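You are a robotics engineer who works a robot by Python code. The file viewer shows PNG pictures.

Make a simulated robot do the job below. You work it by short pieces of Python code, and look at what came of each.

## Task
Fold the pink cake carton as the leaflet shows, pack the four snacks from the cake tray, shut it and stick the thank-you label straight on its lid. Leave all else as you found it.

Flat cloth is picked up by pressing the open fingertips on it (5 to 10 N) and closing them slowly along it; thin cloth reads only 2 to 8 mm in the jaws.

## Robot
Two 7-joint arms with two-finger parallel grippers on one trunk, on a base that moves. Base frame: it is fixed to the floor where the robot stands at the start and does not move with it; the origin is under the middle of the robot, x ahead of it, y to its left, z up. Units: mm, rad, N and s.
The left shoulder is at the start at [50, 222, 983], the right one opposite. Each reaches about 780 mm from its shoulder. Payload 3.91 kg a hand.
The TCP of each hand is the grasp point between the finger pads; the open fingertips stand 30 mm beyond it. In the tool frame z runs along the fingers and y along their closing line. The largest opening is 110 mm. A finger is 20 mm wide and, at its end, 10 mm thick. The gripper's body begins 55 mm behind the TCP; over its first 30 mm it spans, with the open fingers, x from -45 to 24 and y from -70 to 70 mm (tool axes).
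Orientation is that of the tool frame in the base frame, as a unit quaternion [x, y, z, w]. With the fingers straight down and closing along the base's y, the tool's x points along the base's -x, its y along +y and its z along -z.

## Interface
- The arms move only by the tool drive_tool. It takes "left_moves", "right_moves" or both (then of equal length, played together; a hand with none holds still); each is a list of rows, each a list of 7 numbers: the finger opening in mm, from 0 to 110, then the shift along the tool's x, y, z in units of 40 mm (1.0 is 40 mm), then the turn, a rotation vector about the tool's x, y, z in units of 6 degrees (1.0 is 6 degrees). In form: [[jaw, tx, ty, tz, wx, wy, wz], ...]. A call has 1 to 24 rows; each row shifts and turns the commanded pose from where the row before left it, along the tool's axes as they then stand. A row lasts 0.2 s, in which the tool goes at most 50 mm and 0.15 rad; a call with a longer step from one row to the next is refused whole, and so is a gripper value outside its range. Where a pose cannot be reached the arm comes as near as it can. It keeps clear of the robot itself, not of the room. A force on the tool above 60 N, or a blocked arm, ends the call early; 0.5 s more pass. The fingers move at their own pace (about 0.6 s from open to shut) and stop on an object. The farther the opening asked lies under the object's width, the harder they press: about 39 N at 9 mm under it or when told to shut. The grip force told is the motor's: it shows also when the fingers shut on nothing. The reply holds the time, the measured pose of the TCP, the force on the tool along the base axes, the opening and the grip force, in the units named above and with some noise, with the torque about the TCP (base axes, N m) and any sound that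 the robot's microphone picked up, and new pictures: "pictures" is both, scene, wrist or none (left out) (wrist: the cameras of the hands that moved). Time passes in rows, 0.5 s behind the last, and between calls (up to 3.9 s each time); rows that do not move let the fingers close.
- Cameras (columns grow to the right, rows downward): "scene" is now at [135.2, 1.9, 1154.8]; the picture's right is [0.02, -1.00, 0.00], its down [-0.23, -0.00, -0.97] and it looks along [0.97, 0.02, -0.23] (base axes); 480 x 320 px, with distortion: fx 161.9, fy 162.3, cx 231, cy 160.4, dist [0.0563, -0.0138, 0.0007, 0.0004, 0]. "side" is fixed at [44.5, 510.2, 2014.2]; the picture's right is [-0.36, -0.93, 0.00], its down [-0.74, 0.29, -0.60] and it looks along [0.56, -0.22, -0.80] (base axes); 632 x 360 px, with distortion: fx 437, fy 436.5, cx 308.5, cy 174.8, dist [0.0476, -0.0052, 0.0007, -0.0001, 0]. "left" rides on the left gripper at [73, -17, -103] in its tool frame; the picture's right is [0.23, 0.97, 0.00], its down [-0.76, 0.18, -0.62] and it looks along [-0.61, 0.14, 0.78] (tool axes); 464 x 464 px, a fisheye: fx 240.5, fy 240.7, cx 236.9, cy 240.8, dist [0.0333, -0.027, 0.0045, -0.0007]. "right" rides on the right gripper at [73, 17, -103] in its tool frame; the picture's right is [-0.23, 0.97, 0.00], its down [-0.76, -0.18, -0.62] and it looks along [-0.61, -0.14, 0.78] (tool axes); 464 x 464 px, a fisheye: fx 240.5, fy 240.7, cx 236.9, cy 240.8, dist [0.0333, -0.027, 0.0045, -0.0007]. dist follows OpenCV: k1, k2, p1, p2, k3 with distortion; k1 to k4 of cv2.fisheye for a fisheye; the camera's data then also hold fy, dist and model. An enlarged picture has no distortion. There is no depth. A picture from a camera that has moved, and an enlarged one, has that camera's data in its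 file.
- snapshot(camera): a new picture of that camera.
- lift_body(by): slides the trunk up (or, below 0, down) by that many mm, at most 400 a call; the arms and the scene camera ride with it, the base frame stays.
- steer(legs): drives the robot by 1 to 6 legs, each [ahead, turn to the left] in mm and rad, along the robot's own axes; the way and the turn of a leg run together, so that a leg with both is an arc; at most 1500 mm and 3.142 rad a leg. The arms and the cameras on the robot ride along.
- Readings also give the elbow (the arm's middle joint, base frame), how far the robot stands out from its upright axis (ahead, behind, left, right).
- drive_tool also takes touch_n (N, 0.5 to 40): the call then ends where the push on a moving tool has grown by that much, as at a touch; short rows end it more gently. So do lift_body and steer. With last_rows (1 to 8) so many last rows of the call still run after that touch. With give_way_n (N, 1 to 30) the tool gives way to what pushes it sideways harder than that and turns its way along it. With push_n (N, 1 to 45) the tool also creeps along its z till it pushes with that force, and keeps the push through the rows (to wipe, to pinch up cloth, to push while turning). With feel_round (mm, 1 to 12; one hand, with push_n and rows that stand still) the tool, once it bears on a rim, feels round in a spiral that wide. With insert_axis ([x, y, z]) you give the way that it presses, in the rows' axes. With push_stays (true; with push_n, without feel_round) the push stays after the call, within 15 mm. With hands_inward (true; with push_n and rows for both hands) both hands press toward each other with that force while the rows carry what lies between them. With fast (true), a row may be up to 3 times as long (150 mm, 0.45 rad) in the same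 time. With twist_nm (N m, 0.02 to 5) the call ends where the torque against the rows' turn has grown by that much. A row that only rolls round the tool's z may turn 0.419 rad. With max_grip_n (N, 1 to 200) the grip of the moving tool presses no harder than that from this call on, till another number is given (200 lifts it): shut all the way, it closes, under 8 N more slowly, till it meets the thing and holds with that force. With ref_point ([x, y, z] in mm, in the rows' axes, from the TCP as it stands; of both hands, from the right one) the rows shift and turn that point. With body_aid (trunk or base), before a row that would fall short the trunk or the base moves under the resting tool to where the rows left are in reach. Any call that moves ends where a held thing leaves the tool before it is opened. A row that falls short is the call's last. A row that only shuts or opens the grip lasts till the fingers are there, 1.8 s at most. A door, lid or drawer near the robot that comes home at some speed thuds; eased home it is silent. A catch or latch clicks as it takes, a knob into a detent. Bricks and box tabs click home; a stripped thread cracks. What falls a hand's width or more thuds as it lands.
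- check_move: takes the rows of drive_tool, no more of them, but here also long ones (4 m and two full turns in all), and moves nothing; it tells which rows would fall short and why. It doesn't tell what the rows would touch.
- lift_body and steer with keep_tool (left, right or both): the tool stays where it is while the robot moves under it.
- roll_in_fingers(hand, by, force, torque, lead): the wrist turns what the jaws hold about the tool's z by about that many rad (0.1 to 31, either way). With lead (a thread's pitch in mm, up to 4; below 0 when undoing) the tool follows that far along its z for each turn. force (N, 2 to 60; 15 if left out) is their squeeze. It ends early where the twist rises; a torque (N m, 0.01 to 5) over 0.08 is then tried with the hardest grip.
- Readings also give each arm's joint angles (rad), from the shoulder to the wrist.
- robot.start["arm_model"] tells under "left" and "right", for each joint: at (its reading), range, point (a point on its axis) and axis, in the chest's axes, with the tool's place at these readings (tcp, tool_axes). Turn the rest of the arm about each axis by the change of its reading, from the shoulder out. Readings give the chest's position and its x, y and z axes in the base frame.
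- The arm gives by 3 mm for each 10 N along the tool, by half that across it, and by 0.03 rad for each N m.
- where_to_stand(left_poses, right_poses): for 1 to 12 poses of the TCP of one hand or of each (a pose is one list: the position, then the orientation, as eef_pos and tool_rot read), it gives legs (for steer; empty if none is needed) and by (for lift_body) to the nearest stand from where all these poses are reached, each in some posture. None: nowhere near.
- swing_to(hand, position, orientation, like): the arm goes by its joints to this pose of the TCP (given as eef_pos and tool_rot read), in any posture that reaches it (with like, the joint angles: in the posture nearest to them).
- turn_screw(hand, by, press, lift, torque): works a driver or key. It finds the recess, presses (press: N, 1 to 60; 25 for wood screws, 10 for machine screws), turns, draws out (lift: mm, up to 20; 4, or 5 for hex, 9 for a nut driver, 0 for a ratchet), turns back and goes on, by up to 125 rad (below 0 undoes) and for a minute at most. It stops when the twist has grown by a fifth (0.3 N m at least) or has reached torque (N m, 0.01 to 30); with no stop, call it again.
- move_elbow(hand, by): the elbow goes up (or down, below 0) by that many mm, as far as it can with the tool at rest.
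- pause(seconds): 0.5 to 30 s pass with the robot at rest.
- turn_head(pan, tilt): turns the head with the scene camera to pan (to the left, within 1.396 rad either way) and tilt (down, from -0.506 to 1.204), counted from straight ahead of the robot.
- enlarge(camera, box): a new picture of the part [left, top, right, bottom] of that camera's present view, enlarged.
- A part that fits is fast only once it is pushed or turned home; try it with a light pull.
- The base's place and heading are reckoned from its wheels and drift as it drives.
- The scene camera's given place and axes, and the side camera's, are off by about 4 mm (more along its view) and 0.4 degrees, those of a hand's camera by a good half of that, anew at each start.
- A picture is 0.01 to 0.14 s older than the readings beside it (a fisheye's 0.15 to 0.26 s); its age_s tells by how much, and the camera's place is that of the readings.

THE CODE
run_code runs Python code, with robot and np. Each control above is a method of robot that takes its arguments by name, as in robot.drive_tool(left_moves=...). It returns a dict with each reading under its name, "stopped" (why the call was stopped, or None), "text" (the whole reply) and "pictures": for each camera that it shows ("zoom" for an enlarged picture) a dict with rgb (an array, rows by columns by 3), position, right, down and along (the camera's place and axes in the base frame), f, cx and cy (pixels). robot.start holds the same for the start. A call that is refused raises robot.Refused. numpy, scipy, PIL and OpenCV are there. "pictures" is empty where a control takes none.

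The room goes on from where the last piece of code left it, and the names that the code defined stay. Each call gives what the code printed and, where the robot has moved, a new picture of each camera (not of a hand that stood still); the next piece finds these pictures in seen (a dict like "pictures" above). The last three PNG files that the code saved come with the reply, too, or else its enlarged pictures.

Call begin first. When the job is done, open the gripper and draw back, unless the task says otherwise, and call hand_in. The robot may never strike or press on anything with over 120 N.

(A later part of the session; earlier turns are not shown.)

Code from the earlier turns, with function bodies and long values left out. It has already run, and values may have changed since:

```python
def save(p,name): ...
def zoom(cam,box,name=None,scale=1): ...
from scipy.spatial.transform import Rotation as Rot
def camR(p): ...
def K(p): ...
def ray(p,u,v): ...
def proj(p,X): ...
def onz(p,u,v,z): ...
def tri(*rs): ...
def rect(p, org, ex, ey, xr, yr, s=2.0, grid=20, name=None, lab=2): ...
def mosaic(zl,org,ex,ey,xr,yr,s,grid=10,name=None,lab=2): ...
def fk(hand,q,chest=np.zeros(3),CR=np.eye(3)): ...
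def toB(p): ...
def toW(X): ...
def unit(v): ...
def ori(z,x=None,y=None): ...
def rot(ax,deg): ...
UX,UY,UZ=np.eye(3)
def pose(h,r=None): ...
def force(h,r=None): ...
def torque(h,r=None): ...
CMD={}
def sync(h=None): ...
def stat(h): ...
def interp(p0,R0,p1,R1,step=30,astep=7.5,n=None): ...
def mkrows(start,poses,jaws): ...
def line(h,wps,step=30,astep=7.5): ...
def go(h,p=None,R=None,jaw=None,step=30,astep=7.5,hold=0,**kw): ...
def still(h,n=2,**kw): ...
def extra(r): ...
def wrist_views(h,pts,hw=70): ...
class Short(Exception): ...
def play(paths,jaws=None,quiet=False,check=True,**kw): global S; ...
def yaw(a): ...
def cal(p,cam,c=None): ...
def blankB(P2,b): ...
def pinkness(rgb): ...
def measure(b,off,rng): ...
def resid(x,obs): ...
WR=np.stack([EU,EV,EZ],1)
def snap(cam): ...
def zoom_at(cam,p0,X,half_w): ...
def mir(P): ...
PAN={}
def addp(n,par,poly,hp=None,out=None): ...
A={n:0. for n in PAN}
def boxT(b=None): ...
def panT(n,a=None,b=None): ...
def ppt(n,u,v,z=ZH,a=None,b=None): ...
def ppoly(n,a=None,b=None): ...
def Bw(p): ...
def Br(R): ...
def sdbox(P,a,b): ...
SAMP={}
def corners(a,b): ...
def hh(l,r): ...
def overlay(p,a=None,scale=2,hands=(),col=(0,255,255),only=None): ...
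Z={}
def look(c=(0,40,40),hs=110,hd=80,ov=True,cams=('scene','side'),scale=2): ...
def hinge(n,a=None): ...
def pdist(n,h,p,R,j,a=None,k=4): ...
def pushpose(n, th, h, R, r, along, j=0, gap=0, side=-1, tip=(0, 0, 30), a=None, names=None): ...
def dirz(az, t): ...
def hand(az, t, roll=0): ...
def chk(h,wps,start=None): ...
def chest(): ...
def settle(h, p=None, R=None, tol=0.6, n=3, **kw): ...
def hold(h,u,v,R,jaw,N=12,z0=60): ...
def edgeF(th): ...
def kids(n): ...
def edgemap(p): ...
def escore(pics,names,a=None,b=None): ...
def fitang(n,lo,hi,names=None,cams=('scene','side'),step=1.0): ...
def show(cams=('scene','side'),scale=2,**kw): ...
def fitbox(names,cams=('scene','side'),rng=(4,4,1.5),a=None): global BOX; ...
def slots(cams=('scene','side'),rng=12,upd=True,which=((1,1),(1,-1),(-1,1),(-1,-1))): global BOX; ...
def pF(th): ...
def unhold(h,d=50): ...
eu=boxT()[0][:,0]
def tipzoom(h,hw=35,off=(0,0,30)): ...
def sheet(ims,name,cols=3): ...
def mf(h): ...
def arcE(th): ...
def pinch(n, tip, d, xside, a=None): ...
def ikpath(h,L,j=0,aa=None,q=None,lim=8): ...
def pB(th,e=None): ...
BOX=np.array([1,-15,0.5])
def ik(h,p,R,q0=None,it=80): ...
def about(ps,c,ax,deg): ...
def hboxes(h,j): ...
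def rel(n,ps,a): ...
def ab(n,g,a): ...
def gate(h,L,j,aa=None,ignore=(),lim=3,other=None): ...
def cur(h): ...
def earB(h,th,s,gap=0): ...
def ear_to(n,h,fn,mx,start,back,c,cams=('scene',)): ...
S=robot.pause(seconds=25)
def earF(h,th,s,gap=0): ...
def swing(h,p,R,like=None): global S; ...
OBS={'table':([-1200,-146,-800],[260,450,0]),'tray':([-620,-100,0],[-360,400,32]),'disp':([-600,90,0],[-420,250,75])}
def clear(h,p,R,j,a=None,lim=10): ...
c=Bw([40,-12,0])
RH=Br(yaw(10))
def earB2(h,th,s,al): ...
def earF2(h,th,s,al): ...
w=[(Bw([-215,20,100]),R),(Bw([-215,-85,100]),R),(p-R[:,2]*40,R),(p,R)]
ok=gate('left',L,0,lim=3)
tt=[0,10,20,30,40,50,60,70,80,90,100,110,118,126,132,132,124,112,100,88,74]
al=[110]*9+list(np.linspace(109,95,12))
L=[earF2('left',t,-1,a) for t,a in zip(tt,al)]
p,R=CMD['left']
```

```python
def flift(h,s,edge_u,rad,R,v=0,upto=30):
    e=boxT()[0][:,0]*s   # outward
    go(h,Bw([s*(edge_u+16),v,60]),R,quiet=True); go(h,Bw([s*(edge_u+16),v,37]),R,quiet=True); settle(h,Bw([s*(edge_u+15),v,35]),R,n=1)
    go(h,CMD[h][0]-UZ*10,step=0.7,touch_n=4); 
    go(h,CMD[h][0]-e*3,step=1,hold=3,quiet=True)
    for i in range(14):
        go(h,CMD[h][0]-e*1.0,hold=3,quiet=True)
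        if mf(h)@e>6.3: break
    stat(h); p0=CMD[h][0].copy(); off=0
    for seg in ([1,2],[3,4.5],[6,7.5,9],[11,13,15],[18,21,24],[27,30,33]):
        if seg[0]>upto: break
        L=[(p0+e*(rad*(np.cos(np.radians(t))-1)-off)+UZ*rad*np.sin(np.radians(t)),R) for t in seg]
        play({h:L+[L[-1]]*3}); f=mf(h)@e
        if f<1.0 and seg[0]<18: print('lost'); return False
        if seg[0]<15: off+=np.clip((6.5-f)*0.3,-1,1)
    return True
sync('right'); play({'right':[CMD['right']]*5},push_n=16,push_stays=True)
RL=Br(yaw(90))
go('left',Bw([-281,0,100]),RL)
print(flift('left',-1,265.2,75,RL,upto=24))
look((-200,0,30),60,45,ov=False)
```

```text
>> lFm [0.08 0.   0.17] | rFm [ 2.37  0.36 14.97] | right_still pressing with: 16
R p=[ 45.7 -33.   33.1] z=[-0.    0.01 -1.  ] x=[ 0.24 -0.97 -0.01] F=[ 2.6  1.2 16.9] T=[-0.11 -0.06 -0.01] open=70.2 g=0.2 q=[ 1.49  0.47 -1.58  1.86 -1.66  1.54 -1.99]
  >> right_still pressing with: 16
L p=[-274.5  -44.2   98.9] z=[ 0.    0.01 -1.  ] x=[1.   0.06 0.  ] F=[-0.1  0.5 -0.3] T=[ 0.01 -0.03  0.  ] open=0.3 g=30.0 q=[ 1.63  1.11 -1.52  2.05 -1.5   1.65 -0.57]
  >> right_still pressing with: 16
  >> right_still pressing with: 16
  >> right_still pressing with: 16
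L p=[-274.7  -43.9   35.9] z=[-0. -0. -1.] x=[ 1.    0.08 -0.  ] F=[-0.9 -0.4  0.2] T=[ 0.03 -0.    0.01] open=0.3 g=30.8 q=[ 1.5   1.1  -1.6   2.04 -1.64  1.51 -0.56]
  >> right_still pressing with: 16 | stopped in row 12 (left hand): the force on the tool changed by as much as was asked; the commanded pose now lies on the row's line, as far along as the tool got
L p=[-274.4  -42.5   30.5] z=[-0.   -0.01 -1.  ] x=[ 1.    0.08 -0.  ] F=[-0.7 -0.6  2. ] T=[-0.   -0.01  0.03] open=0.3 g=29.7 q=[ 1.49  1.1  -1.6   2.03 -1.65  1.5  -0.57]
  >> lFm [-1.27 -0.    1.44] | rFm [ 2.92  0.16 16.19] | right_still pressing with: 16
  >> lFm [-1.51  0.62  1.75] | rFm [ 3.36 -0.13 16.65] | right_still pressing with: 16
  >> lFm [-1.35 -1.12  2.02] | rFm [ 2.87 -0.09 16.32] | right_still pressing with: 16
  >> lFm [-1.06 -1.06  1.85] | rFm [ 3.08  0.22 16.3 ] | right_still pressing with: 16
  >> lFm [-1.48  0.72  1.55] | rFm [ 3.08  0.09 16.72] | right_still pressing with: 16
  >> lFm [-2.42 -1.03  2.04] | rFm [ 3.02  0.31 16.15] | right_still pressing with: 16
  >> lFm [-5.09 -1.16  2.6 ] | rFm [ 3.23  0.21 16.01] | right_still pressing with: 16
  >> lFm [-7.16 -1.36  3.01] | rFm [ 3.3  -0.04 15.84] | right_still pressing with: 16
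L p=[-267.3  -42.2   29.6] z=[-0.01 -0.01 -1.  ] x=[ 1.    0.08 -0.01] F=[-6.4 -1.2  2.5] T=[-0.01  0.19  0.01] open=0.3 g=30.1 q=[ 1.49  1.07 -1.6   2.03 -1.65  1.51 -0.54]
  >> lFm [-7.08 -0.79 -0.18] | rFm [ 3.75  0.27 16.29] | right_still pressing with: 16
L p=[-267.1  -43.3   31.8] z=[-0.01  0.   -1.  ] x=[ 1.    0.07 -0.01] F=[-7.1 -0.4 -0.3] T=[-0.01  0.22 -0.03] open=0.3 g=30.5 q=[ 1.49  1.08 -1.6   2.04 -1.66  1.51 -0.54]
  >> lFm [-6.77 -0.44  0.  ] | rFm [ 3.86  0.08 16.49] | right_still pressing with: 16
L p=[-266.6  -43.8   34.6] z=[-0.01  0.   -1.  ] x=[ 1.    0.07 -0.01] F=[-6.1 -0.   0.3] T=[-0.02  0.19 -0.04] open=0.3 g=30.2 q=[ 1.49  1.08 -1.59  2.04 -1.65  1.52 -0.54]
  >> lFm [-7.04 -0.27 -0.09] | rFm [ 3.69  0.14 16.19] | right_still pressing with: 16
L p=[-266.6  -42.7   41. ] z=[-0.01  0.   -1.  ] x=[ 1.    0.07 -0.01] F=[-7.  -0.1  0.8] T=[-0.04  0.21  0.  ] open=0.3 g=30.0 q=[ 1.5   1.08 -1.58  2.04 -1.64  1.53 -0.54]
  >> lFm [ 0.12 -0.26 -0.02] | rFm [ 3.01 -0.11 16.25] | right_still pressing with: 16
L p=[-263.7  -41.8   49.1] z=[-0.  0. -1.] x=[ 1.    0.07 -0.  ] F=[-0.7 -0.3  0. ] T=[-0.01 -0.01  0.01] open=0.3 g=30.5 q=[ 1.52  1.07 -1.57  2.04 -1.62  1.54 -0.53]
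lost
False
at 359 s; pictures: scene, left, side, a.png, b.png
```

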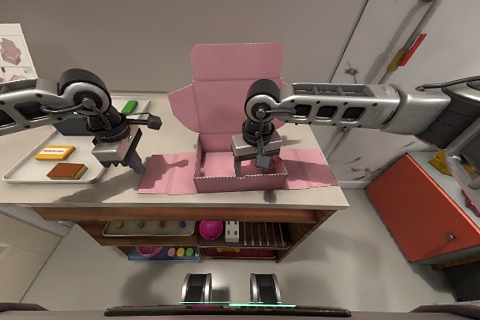

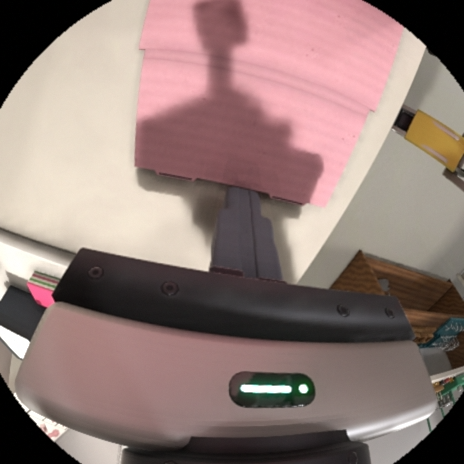

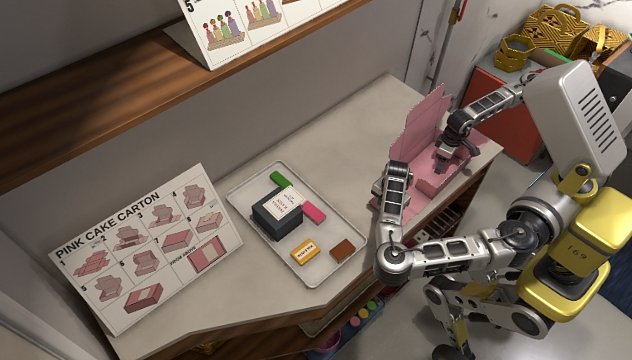

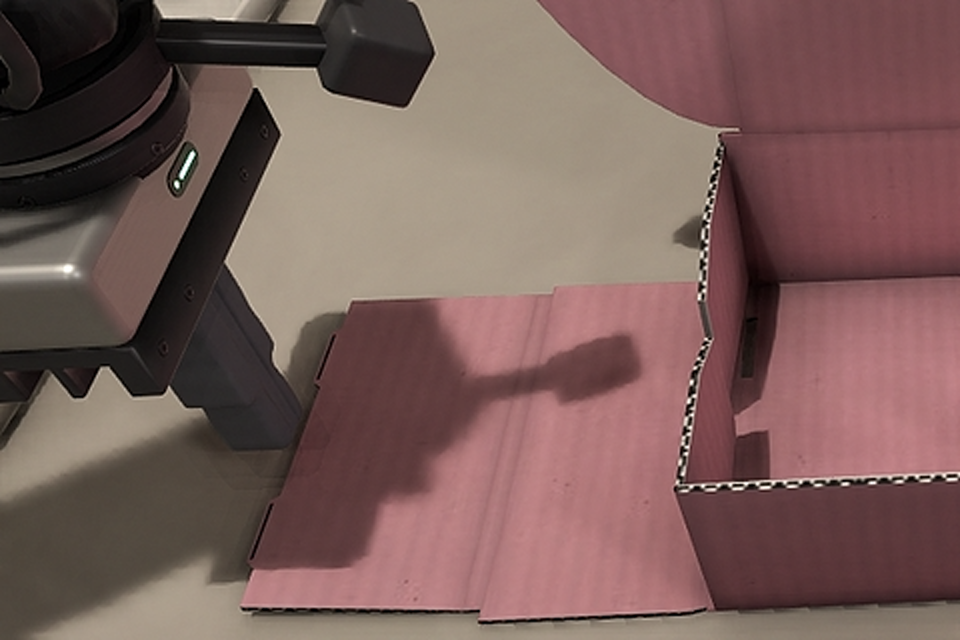

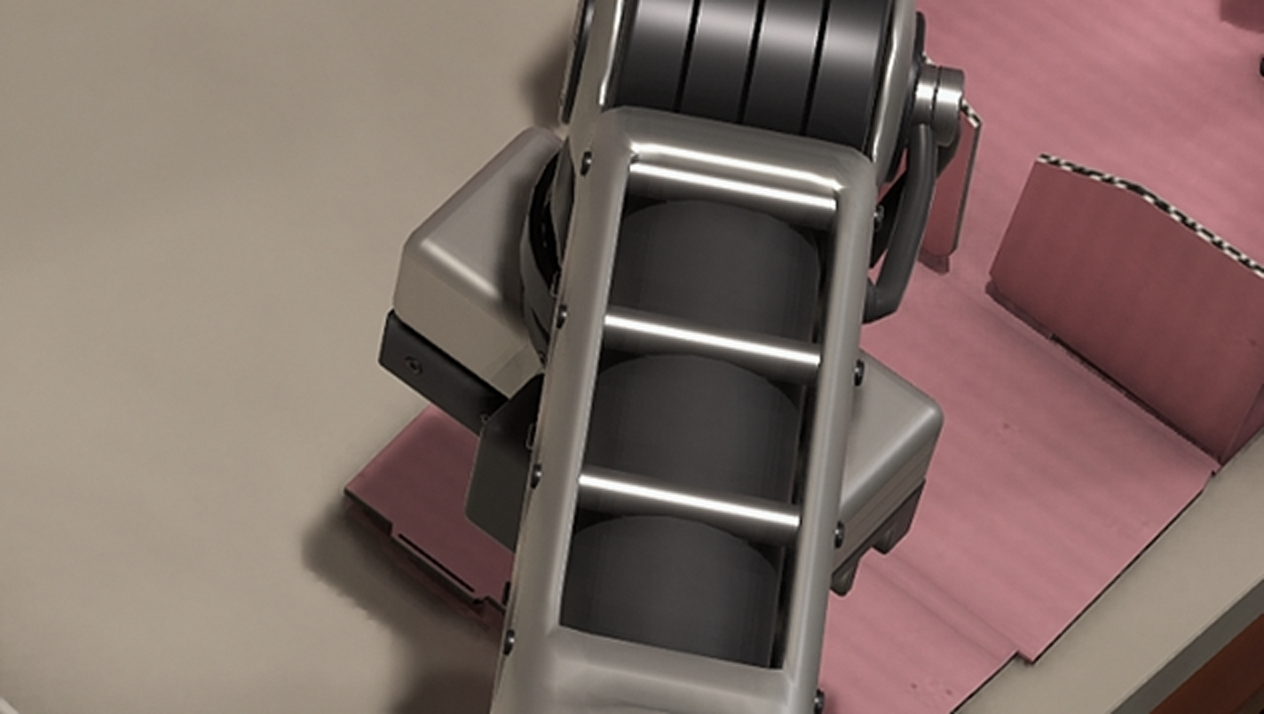

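```python
def flift(h,s,edge_u,rad,R,v=0,N=11,upto=36):
    e=boxT()[0][:,0]*s; ev=boxT()[0][:,1]
    sync(h); go(h,Bw([s*(edge_u+15),v,CMD[h][0][2]]),R,quiet=True); go(h,Bw([s*(edge_u+15),v,37]),R,quiet=True); settle(h,Bw([s*(edge_u+14),v,35]),R,n=1)
    go(h,CMD[h][0]-UZ*10,step=0.7,touch_n=4)
    go(h,CMD[h][0]-e*4,step=1,hold=3,quiet=True)
    for i in range(14):
        go(h,CMD[h][0]-e*(1.5 if mf(h)@e<N-3.5 else 0.7),hold=3,quiet=True)
        if mf(h)@e>N-0.7: break
    stat(h); p0=CMD[h][0].copy(); c0=p0-UZ*30-e*10; L=[]
    for t in (1.5,4,7,11,15,20,25,30,upto):
        c=c0+e*rad*(np.cos(np.radians(t))-1)+UZ*rad*np.sin(np.radians(t))
        Q=rot(ev*s,min(t,20)); L.append((c+Q@(p0-c0),Q@R))
    play({h:L+[L[-1]]*3})
sync('right'); play({'right':[CMD['right']]*6},push_n=24,push_stays=True)
flift('left',-1,265.2,76,RL)
look((-200,0,30),60,45,ov=False)
```

```text
>> lFm [ 0.09  0.09 -0.05] | rFm [ 3.05 -0.58 22.99] | right_still pressing with: 24
R p=[ 45.6 -33.   33. ] z=[-0.    0.01 -1.  ] x=[ 0.24 -0.97 -0.01] F=[ 2.6 -2.3 24.6] T=[-0.13 -0.12 -0.1 ] open=70.2 g=0.0 q=[ 1.48  0.47 -1.59  1.85 -1.67  1.53 -1.99]
  >> right_still pressing with: 24
  >> right_still pressing with: 24
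  >> right_still pressing with: 24
L p=[-272.6  -42.9   33.4] z=[ 0.01 -0.   -1.  ] x=[1.   0.07 0.01] F=[-0.4  0.4  0.4] T=[ 0.02 -0.02 -0.01] open=0.3 g=30.5 q=[ 1.48  1.1  -1.58  2.03 -1.64  1.51 -0.57]
  >> right_still pressing with: 24 | stopped in row 9 (left hand): the force on the tool changed by as much as was asked; the commanded pose now lies on the row's line, as far along as the tool got
L p=[-270.9  -44.    28.5] z=[ 0.01 -0.01 -1.  ] x=[1.   0.07 0.01] F=[-0.3 -0.3  1. ] T=[-0.01  0.04 -0.01] open=0.3 g=30.3 q=[ 1.47  1.1  -1.58  2.03 -1.65  1.5  -0.57]
  >> lFm [-0.65  0.09  1.31] | rFm [ 2.21 -0.61 23.85] | right_still pressing with: 24
  >> lFm [-1.35 -0.38  0.95] | rFm [ 1.98 -0.61 24.34] | right_still pressing with: 24
  >> lFm [-4.92 -0.91  1.33] | rFm [ 2.49 -0.9  24.08] | right_still pressing with: 24
  >> lFm [-6.92 -0.92  2.03] | rFm [ 2.82 -0.79 23.97] | right_still pressing with: 24
  >> lFm [-10.89  -1.27   2.07] | rFm [ 2.9  -0.66 23.84] | right_still pressing with: 24
L p=[-266.   -42.6   30.5] z=[-0.01 -0.01 -1.  ] x=[ 1.    0.08 -0.01] F=[-10.4  -1.7   2.5] T=[0.01 0.28 0.01] open=0.3 g=30.2 q=[ 1.47  1.07 -1.58  2.03 -1.66  1.51 -0.54]
  >> lFm [-2.65 -0.    0.47] | rFm [ 2.12 -0.86 24.3 ] | right_still pressing with: 24
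L p=[-258.1  -41.    70.6] z=[ 0.33  0.02 -0.94] x=[0.94 0.07 0.33] F=[-1.7 -0.8 -0.3] T=[0.02 0.06 0.02] open=0.3 g=30.4 q=[ 1.44  1.24 -1.45  2.02 -1.38  1.33 -0.75]
at 373 s; pictures: scene, left, side, a.png, b.png
```

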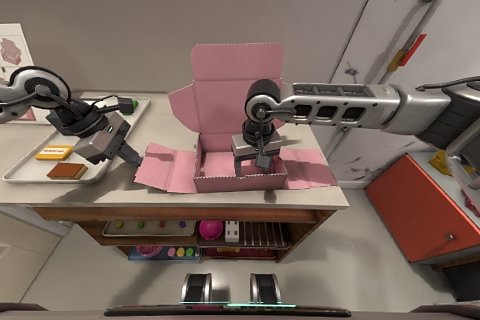

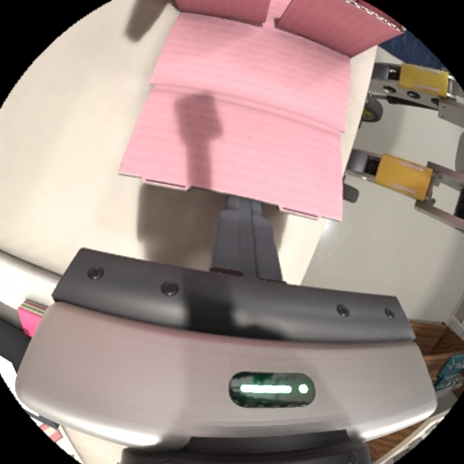

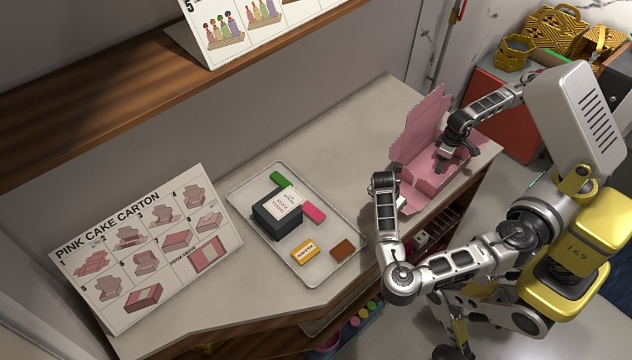

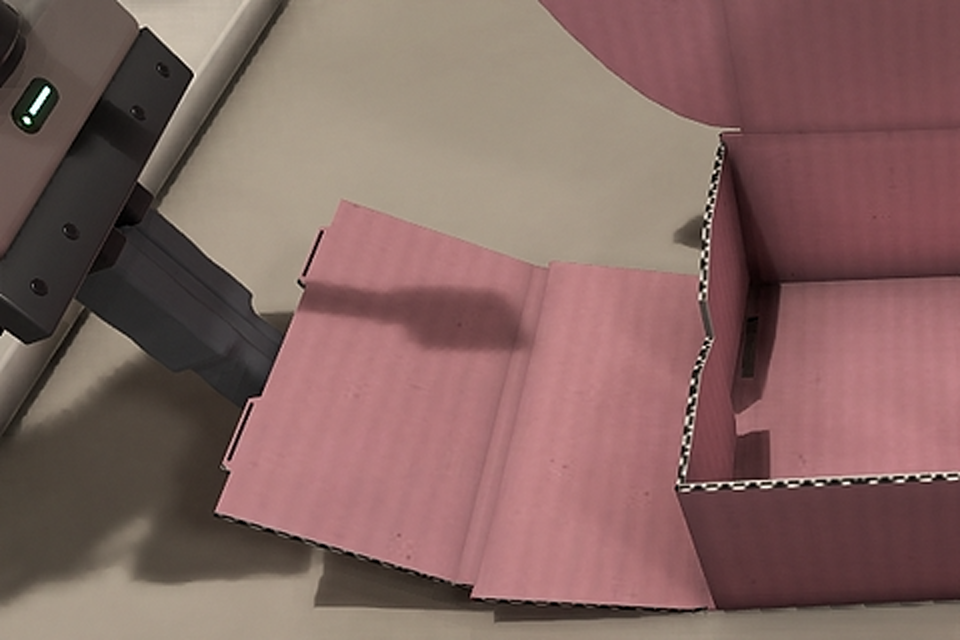

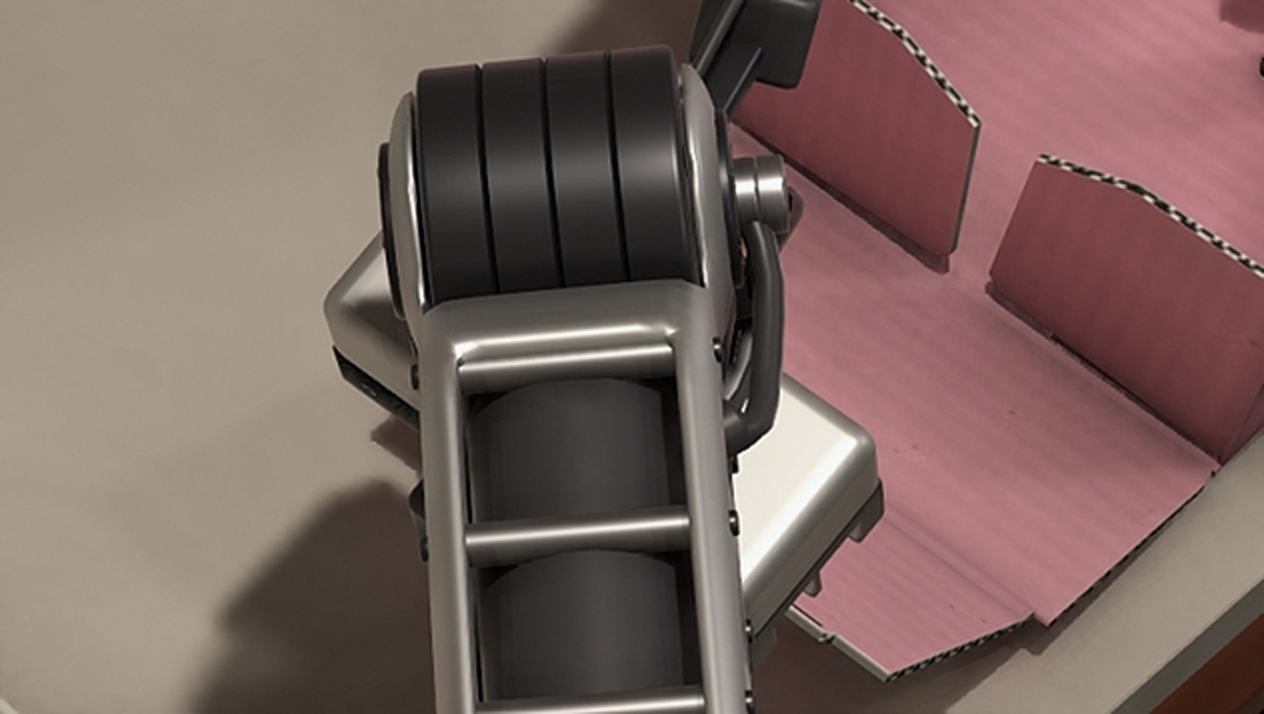

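```python
def fitside(sd,rs=(0,95),rf=(0,180),cams=('scene','side'),coarse=3):
    pics=[Z[c] for c in cams]; names=['S'+sd,'I'+sd]; best=(-1,)
    for s_ in np.arange(rs[0],rs[1]+0.1,coarse):
        for f in np.arange(rf[0],rf[1]+0.1,coarse):
            best=max(best,(escore(pics,names,{'S'+sd:s_,'T'+sd:f/2,'I'+sd:f/2}),s_,f))
    _,s0,f0=best
    for s_ in s0+np.arange(-2,2.1,1):
        for f in f0+np.arange(-3,3.1,1):
            best=max(best,(escore(pics,names,{'S'+sd:s_,'T'+sd:f/2,'I'+sd:f/2}),s_,f))
    A['S'+sd]=best[1]; A['T'+sd]=A['I'+sd]=best[2]/2; print('side',sd,np.round(best,2))
fitside('L',(0,20),(10,50))
def sidepush(h,sd,th,r,tilt,f):
    s=1 if sd=='R' else -1; R=Br(hand(90*s,tilt,0)); a={'T'+sd:f/2,'I'+sd:f/2}
    if r<=73: return pushpose('S'+sd,th,h,R,r,0,a=a,names=['S'+sd,'T'+sd,'I'+sd]),R
    a['S'+sd]=th
    return pushpose('I'+sd,f/2,h,R,r-80,0,a=a,names=['S'+sd,'T'+sd,'I'+sd]),R
def sweep(h,sd,s0,f0):
    K_=np.array([[s0+3,143,62,f0],[s0+10,132,52,f0-5],[30,115,42,f0-10],[42,90,35,15],[55,66,30,12],[70,58,30,10],[84,56,30,10]])
    ths=np.linspace(K_[0,0],84,18); P=[[t]+[np.interp(t,K_[:,0],K_[:,i]) for i in (1,2,3)] for t in ths]
    return [sidepush(h,sd,*p) for p in P],[{'S'+sd:p[0],'T'+sd:p[3]/2,'I'+sd:p[3]/2} for p in P]
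L,aa=sweep('left','L',A['SL'],2*A['TL']); print(pose('left')[0],np.array([l[0] for l in L]).round(0).tolist())
print(gate('left',L,0,aa,ignore=('TL',),other=cur('right'))); 
print([min((v for k,v in clear('left',*l,0,a,40).items() if v[1] in('cam','bar','stalk')),default=None) for l,a in zip(L,aa)])
```

```text
side L [ 0.37 12.   27.  ]
[-258.09  -41.02   70.6 ] [[-254.0, -42.0, 81.0], [-250.0, -42.0, 81.0], [-243.0, -41.0, 82.0], [-234.0, -40.0, 82.0], [-227.0, -40.0, 80.0], [-218.0, -39.0, 79.0], [-209.0, -39.0, 77.0], [-201.0, -38.0, 75.0], [-193.0, -38.0, 72.0], [-185.0, -37.0, 67.0], [-178.0, -36.0, 65.0], [-173.0, -36.0, 66.0], [-167.0, -36.0, 67.0], [-163.0, -35.0, 67.0], [-158.0, -35.0, 68.0], [-154.0, -35.0, 70.0], [-149.0, -34.0, 71.0], [-144.0, -34.0, 71.0]]
clear {'IL': (0.0, 'tip+', 2), 'hand': (101.2, 'tip+', 'bar', 17), 'SL': (0.0, 'tip+', 13), 'eBL': (4.2, 'tip-', 17), 'eFL': (7.4, 'tip+', 17)}
False
[None, None, None, None, None, None, None, None, None, None, None, None, None, None, None, None, (39.5, 'bar'), (36.3, 'bar')]
at 373 s; pictures: none, as the robot has not moved
```

```python
L0=interp(*CMD['left'],*L[3],n=4)
play({'left':L0+L[4:9]+[L[8]]*3})
play({'left':L[9:15]+[L[14]]*3})
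look((-130,0,60),60,45); fitside('L',(55,85),(0,50)); show()
```

```text
>> lFm [-1.06  0.16 -0.87] | rFm [ 2.09 -1.15 24.31] | right_still pressing with: 24
L p=[-194.3  -37.2   73.6] z=[ 0.84  0.06 -0.55] x=[0.55 0.04 0.84] F=[-1.7 -0.2 -0.6] T=[0.04 0.01 0.04] open=0.3 g=30.1 q=[ 1.16  1.28 -1.37  1.95 -0.83  0.89 -1.24]
  >> lFm [-1.38 -0.26 -0.73] | rFm [ 2.58 -0.6  24.23] | right_still pressing with: 24
L p=[-158.8  -35.4   69.2] z=[ 0.86  0.06 -0.5 ] x=[0.5  0.03 0.86] F=[-1.2 -0.1 -0.4] T=[0.02 0.   0.  ] open=0.3 g=30.7 q=[ 1.22  1.21 -1.46  1.97 -0.81  0.78 -1.23]
side L [ 0.37 71.    2.  ]
at 377 s; pictures: scene, left, side, a.png, b.png
```

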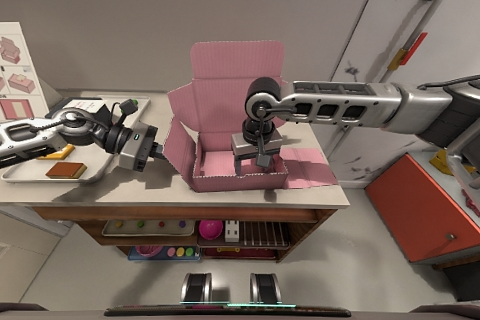

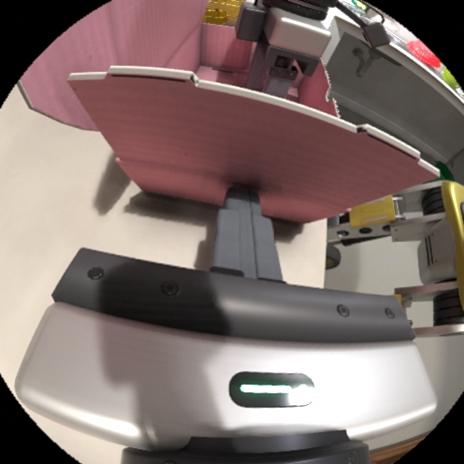

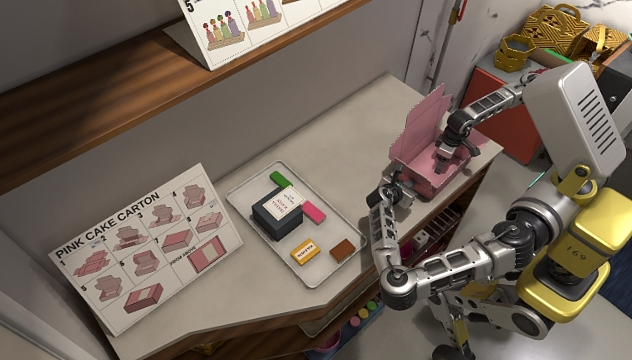

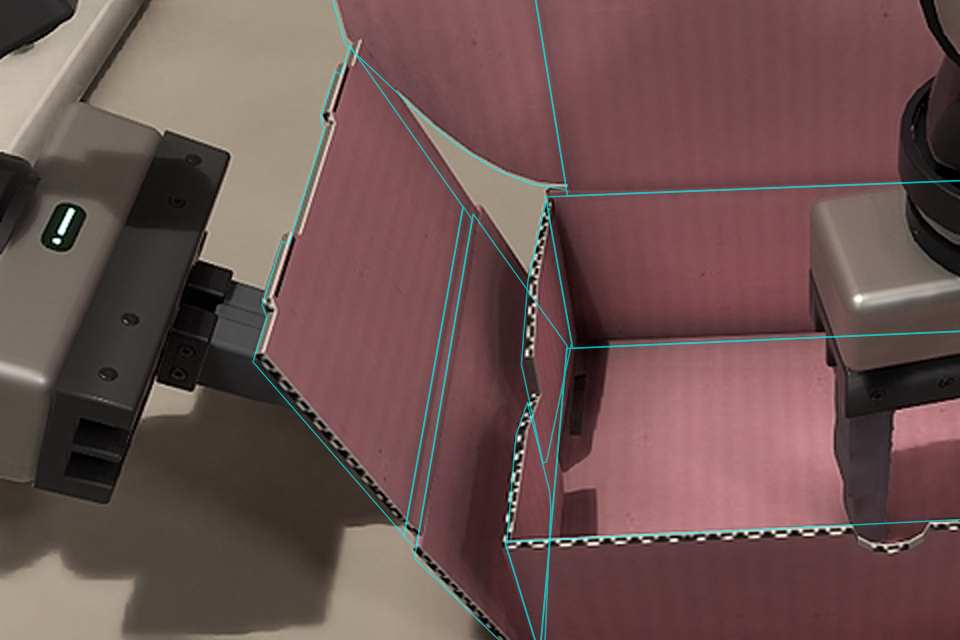

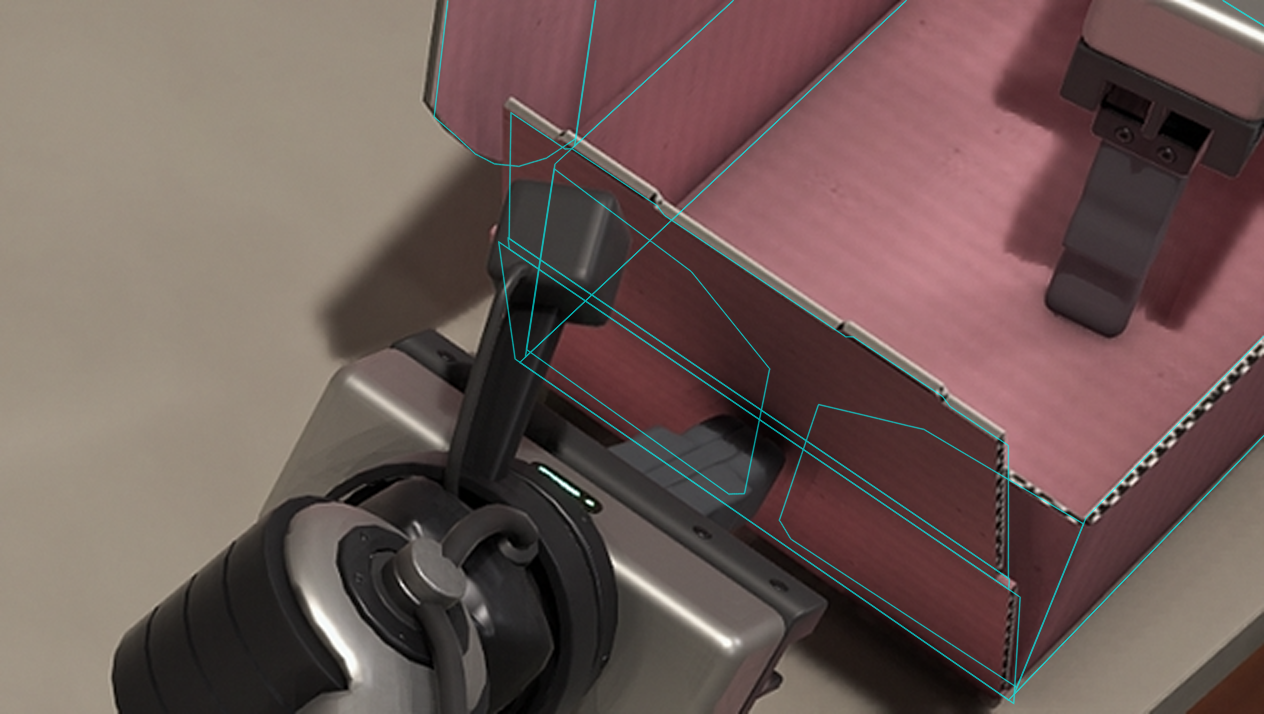

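```python
L=[sidepush('left','L',t,56,30,2) for t in (76,80,84,87,90)]
play({'left':L+[L[-1]]*3})
look((-130,0,60),60,45); fitside('L',(80,95),(0,12))
S=robot.pause(seconds=30); extra(S); S=robot.pause(seconds=30); extra(S)
L=[sidepush('left','L',t,56,30,2) for t in (84,78,72,66,60,55)]
play({'left':L+[L[-1]]*2})
look((-130,0,60),60,45); fitside('L',(50,90),(0,12)); show()
```

```text
>> lFm [-1.37  0.12  0.09] | rFm [ 2.13 -0.99 24.25] | right_still pressing with: 24
L p=[-139.8  -34.1   73.7] z=[ 0.86  0.06 -0.5 ] x=[0.5  0.03 0.86] F=[-1.4 -0.2  0.6] T=[-0.01  0.   -0.02] open=0.3 g=30.2 q=[ 1.23  1.16 -1.47  1.98 -0.85  0.74 -1.15]
side L [ 0.41 90.    1.  ]
  >> lFm [-1.07 -0.    0.4 ] | rFm [ 2.24 -0.75 24.3 ] | right_still pressing with: 24
  >> lFm [-1.    0.05  0.33] | rFm [ 2.09 -0.6  24.31] | right_still pressing with: 24
  >> lFm [-0.22  0.3  -0.45] | rFm [ 1.49 -0.76 24.45] | right_still pressing with: 24
L p=[-174.6  -35.5   57.5] z=[ 0.86  0.06 -0.5 ] x=[0.5  0.03 0.87] F=[-0.3  0.4 -0.4] T=[0. 0. 0.] open=0.3 g=30.1 q=[ 1.16  1.23 -1.44  1.94 -0.78  0.81 -1.3 ]
side L [ 0.36 70.   -3.  ]
at 440 s; pictures: scene, left, side, a.png, b.png
```

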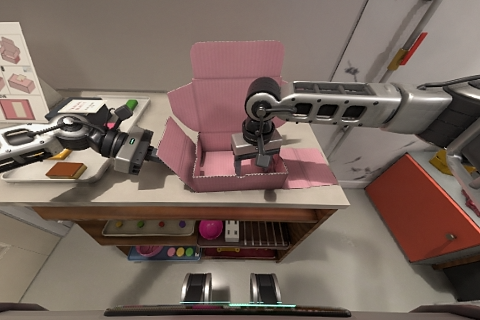

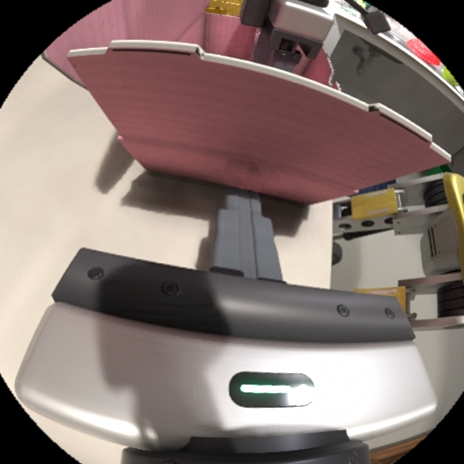

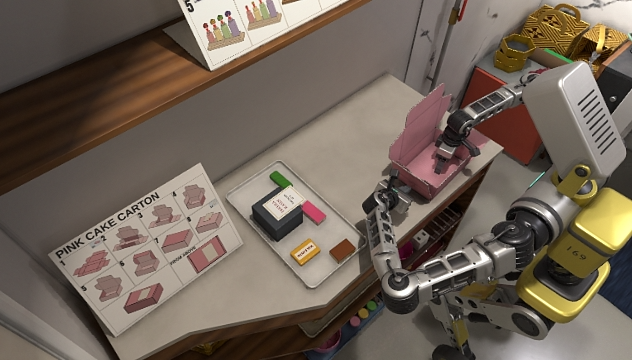

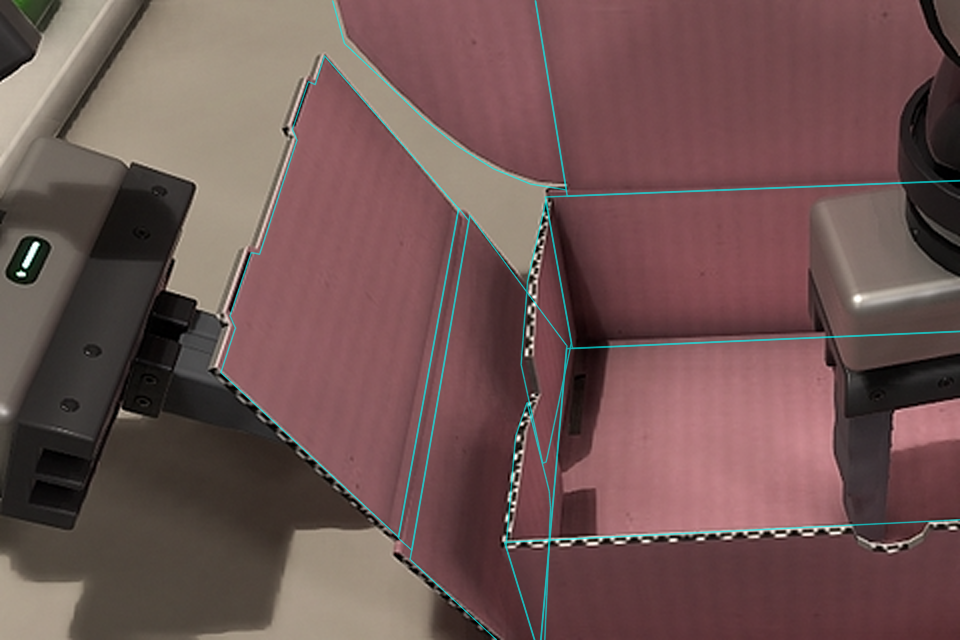

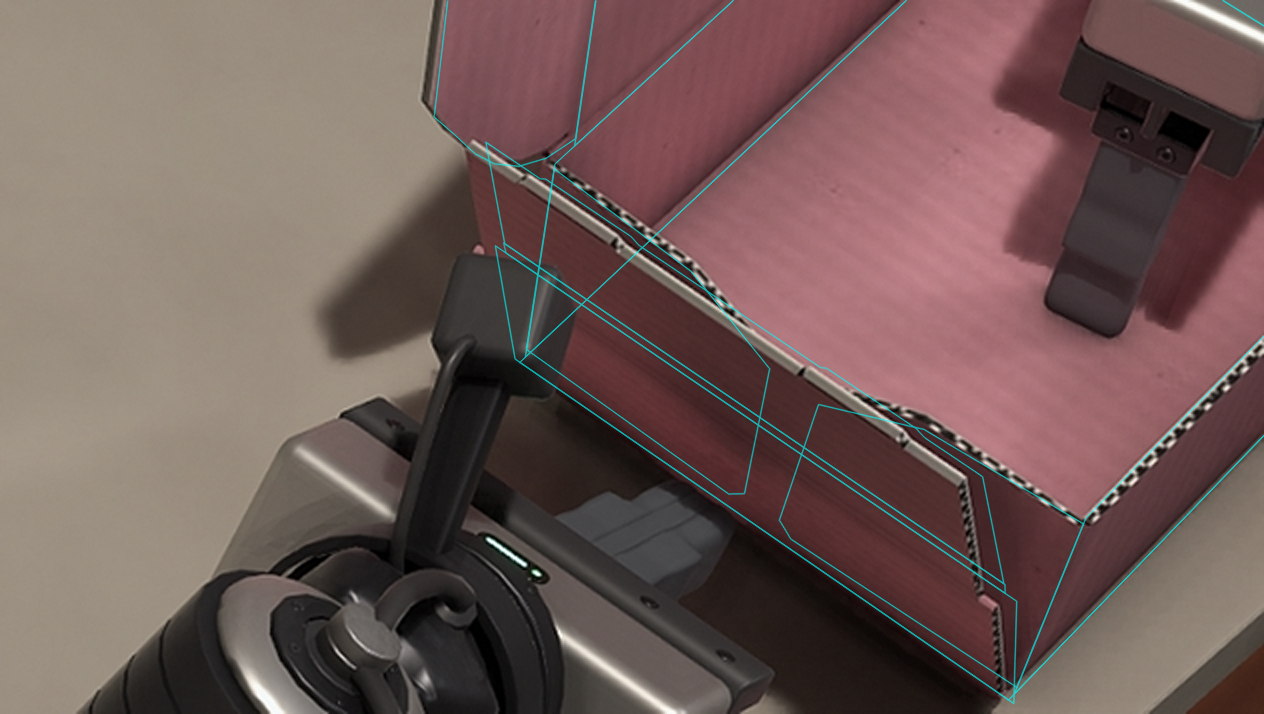

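```python
A['SL']=67;A['TL']=A['IL']=0
unhold('right',115)
go('right',[250,-40,170],yaw(-60),jaw=0)
R=Br(hand(-90,32,0)); p=pushpose('SL',67,'left',R,17,18,gap=3); print(p,clear('left',p,R,0))
sync('left'); go('left',p-R[:,2]*8+[0,0,1],R,step=10); go('left',p,R,step=5)
go('left',p+eu*0+boxT()[0][:,0]*24,step=3,hold=2)
sync('left'); go('left',CMD['left'][0]-R[:,2]*100)
BOX=BOX+[20,1,0]
look((20,20,80),130,90); slots(); fitang('B',70,100,step=0.5); fitang('F',75,100,step=0.5); fitside('L',(55,80),(0,6)); show()
```

```text
R p=[251.8 -41.2 168.8] z=[-0.01 -0.   -1.  ] x=[-0.86 -0.5   0.01] F=[-0.1  0.5  0.3] T=[ 0.    0.   -0.01] open=0.0 g=27.7 q=[ 1.73  1.08 -1.41  1.98 -1.37  1.82 -1.17]
[-151.1   -16.52   27.87] {'eBL': (9.1, 'tip+'), 'SL': (3.1, 'tip+'), 'table': (3.5, 'tip-')}
L p=[-155.2  -17.3   33.4] z=[ 0.85  0.06 -0.53] x=[0.53 0.03 0.85] F=[-0.   0.2 -0.2] T=[ 0.02 -0.01  0.  ] open=0.3 g=30.3 q=[ 1.16  1.13 -1.47  1.87 -0.85  0.77 -1.27]
L p=[-150.1  -17.6   27.2] z=[ 0.85  0.06 -0.53] x=[0.53 0.03 0.85] F=[-0.4 -0.5 -0.9] T=[0.   0.03 0.02] open=0.3 g=30.1 q=[ 1.15  1.11 -1.47  1.86 -0.86  0.75 -1.26]
  >> lFm [-0.33 -0.47  0.12] | rFm [-0.05 -0.38  0.13]
L p=[-125.4  -15.    27.3] z=[ 0.85  0.06 -0.53] x=[0.53 0.03 0.85] F=[ 0.1 -0.  -0.1] T=[ 0.    0.01 -0.02] open=0.3 g=30.2 q=[ 1.17  1.05 -1.49  1.88 -0.92  0.7  -1.19]
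L p=[-211.2  -21.5   80.4] z=[ 0.85  0.06 -0.53] x=[0.53 0.04 0.85] F=[-0.1 -0.1  0.5] T=[-0.03  0.01  0.01] open=0.3 g=29.4 q=[ 1.19  1.28 -1.37  1.87 -0.76  0.95 -1.3 ]
slots 2 [ 27.85 -20.11   4.76] res 0.6
B 85.5 score 0.401 median 0.234
F 87.0 score 0.587 median 0.429
side L [ 0.46 66.    2.  ]
at 450 s; pictures: scene, right, left, side, a.png, b.png
```

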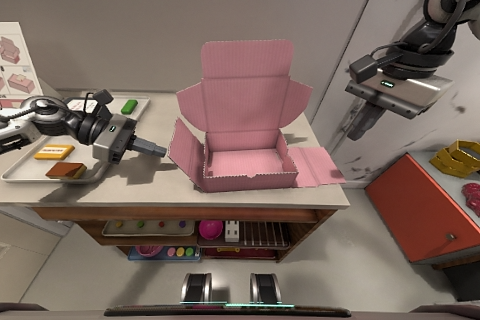

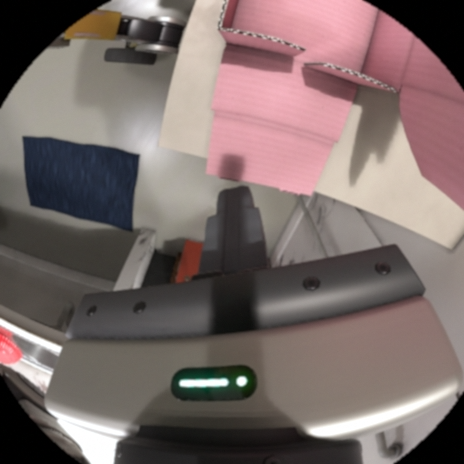

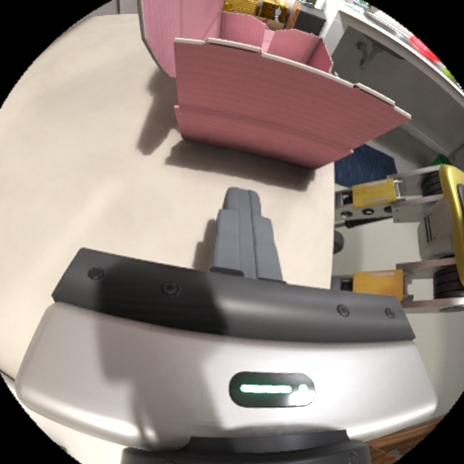

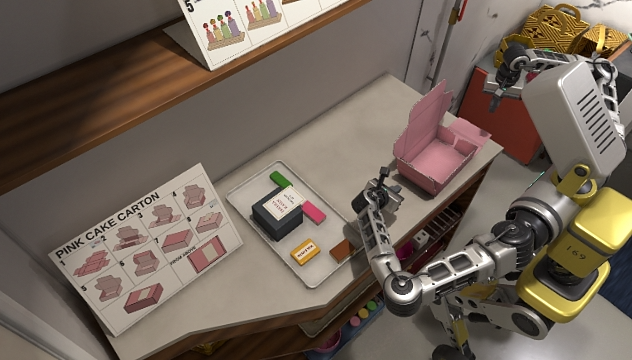

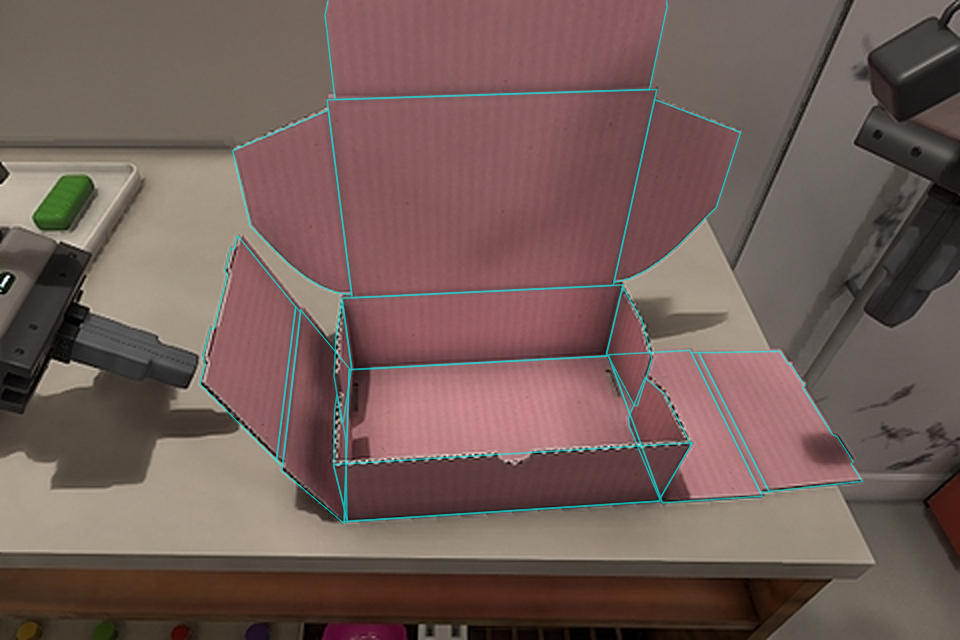

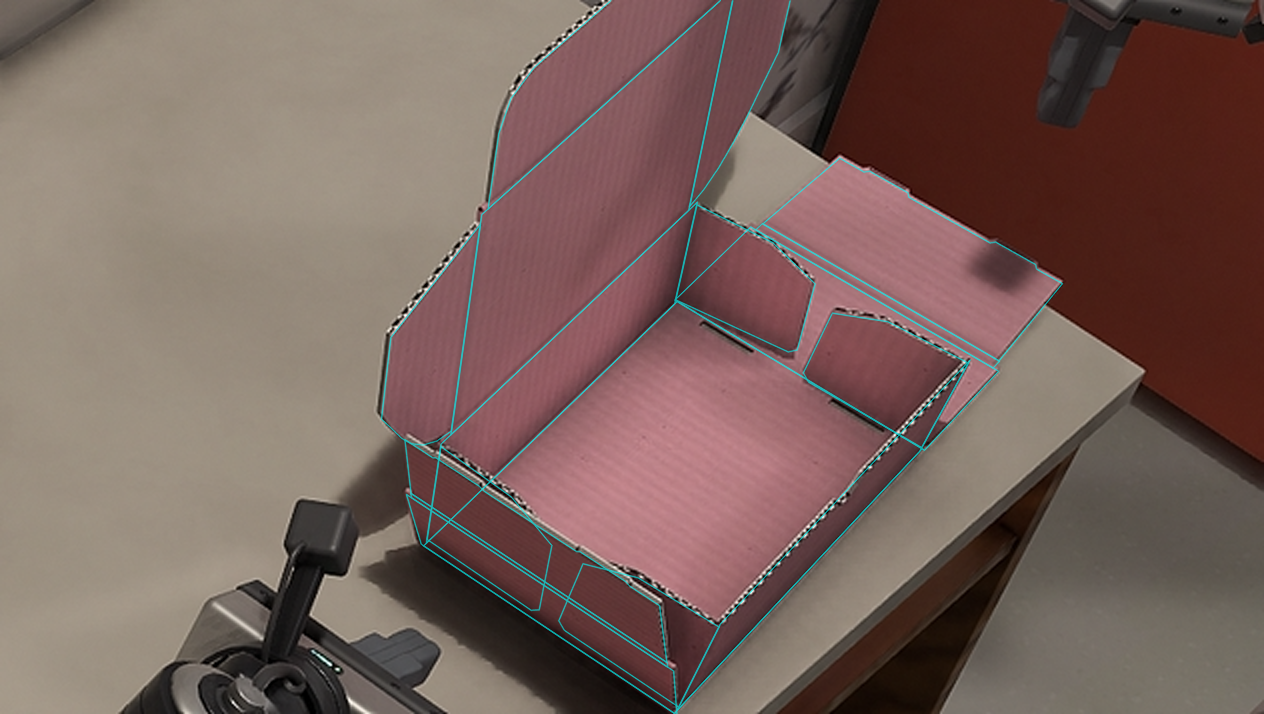

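```python
c=Bw([-56,-10,0]); RH=Br(yaw(0))
L=line('left',[([-250,-40,200],hand(-70,75,0)),([-150,-40,200],RH),([c[0],c[1],200],RH),([c[0],c[1],60],RH)]); assert gate('left',L,50,lim=5)
play({'left':L},{'left':50}); hold('left',c[0],c[1],RH,50,N=14,z0=25)
K_=np.array([[0,147,48,0],[8,143,46,10],[20,128,42,14],[30,110,40,12],[42,88,35,8],[55,66,30,4],[70,58,30,2],[90,56,30,2]])
ths=[0,2,5,8,12,16,20,25,30,36,42,48,55,62,70,76,82,86,90]; P=[[t]+[np.interp(t,K_[:,0],K_[:,i]) for i in (1,2,3)] for t in ths]
LS=[sidepush('right','R',*p) for p in P]; aa=[{'SR':p[0],'TR':p[3]/2,'IR':p[3]/2} for p in P]
gate('right',LS,0,aa,ignore=('SR','TR','IR'),other=cur('left'))
p,R=LS[0]; w=[(p+[35,0,70],R),(p+[22,0,-3],R),(p+[0,0,-3],R)]
L=line('right',w,step=20); ok=gate('right',L,0,lim=1); print(chk('right',w+LS[::3])); assert ok
play({'right':L})
play({'right':LS[:9]+[LS[8]]*2})
look((170,0,40),60,45); fitside('R',(0,50),(0,50)); show()
```

```text
clear {}
L p=[-27.9 -34.3  60.9] z=[-0.  0. -1.] x=[ 0.09 -1.   -0.  ] F=[ 1.1 -0.3  0.1] T=[ 0.01 -0.   -0.02] open=49.8 g=0.0 q=[ 1.63  0.32 -1.66  1.77 -1.53  1.49 -1.61]
L p=[-25.1 -37.1  35. ] z=[ 0.  0. -1.] x=[ 0.09 -1.   -0.  ] F=[ 0.2  0.6 -0.3] T=[-0.03 -0.01  0.01] open=49.8 g=0.0 q=[ 1.59  0.31 -1.7   1.76 -1.58  1.45 -1.61]
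  >> lFm [-2.3  -1.53 12.6 ] | left_still pressing with: 14 | rFm [ 0.1   0.14 -0.02]
L p=[-25.1 -35.   33.2] z=[-0. -0. -1.] x=[ 0.08 -1.    0.  ] F=[-2.5 -2.  13.5] T=[-0.04  0.09  0.22] open=49.8 g=0.1 q=[ 1.58  0.31 -1.7   1.75 -1.58  1.45 -1.61]
clear {'table': (3.7, 'tip+', 0), 'hand': (113.2, 'bar', 'tip+', 18), 'eBR': (-0.2, 'tip+', 18), 'eFR': (8.0, 'tip-', 18)}
clear {'IR': (2.1, 'tip-', 13), 'table': (3.7, 'tip+', 13)}
every row is in reach
  >> left_still pressing with: 14
R p=[309.1   3.1  -3.1] z=[-0.67 -0.05 -0.74] x=[-0.74 -0.07  0.67] F=[0.1 0.9 0.1] T=[-0.02  0.03  0.02] open=0.0 g=27.7 q=[ 1.18  1.21 -1.44  1.43 -0.91  1.28 -1.64]
  >> lFm [-2.27 -1.17 14.55] | left_still pressing with: 14 | rFm [ 0.44 -0.73 -1.06]
R p=[263.   -1.5  71.7] z=[-0.77 -0.07 -0.64] x=[-0.64 -0.06  0.77] F=[ 0.6 -0.1 -0.9] T=[ 0.02 -0.03  0.01] open=0.0 g=27.6 q=[ 1.31  1.24 -1.43  1.57 -0.78  1.31 -1.5 ]
side R [ 0.49 28.   18.  ]
at 468 s; pictures: scene, right, left, side, a.png, b.png
```

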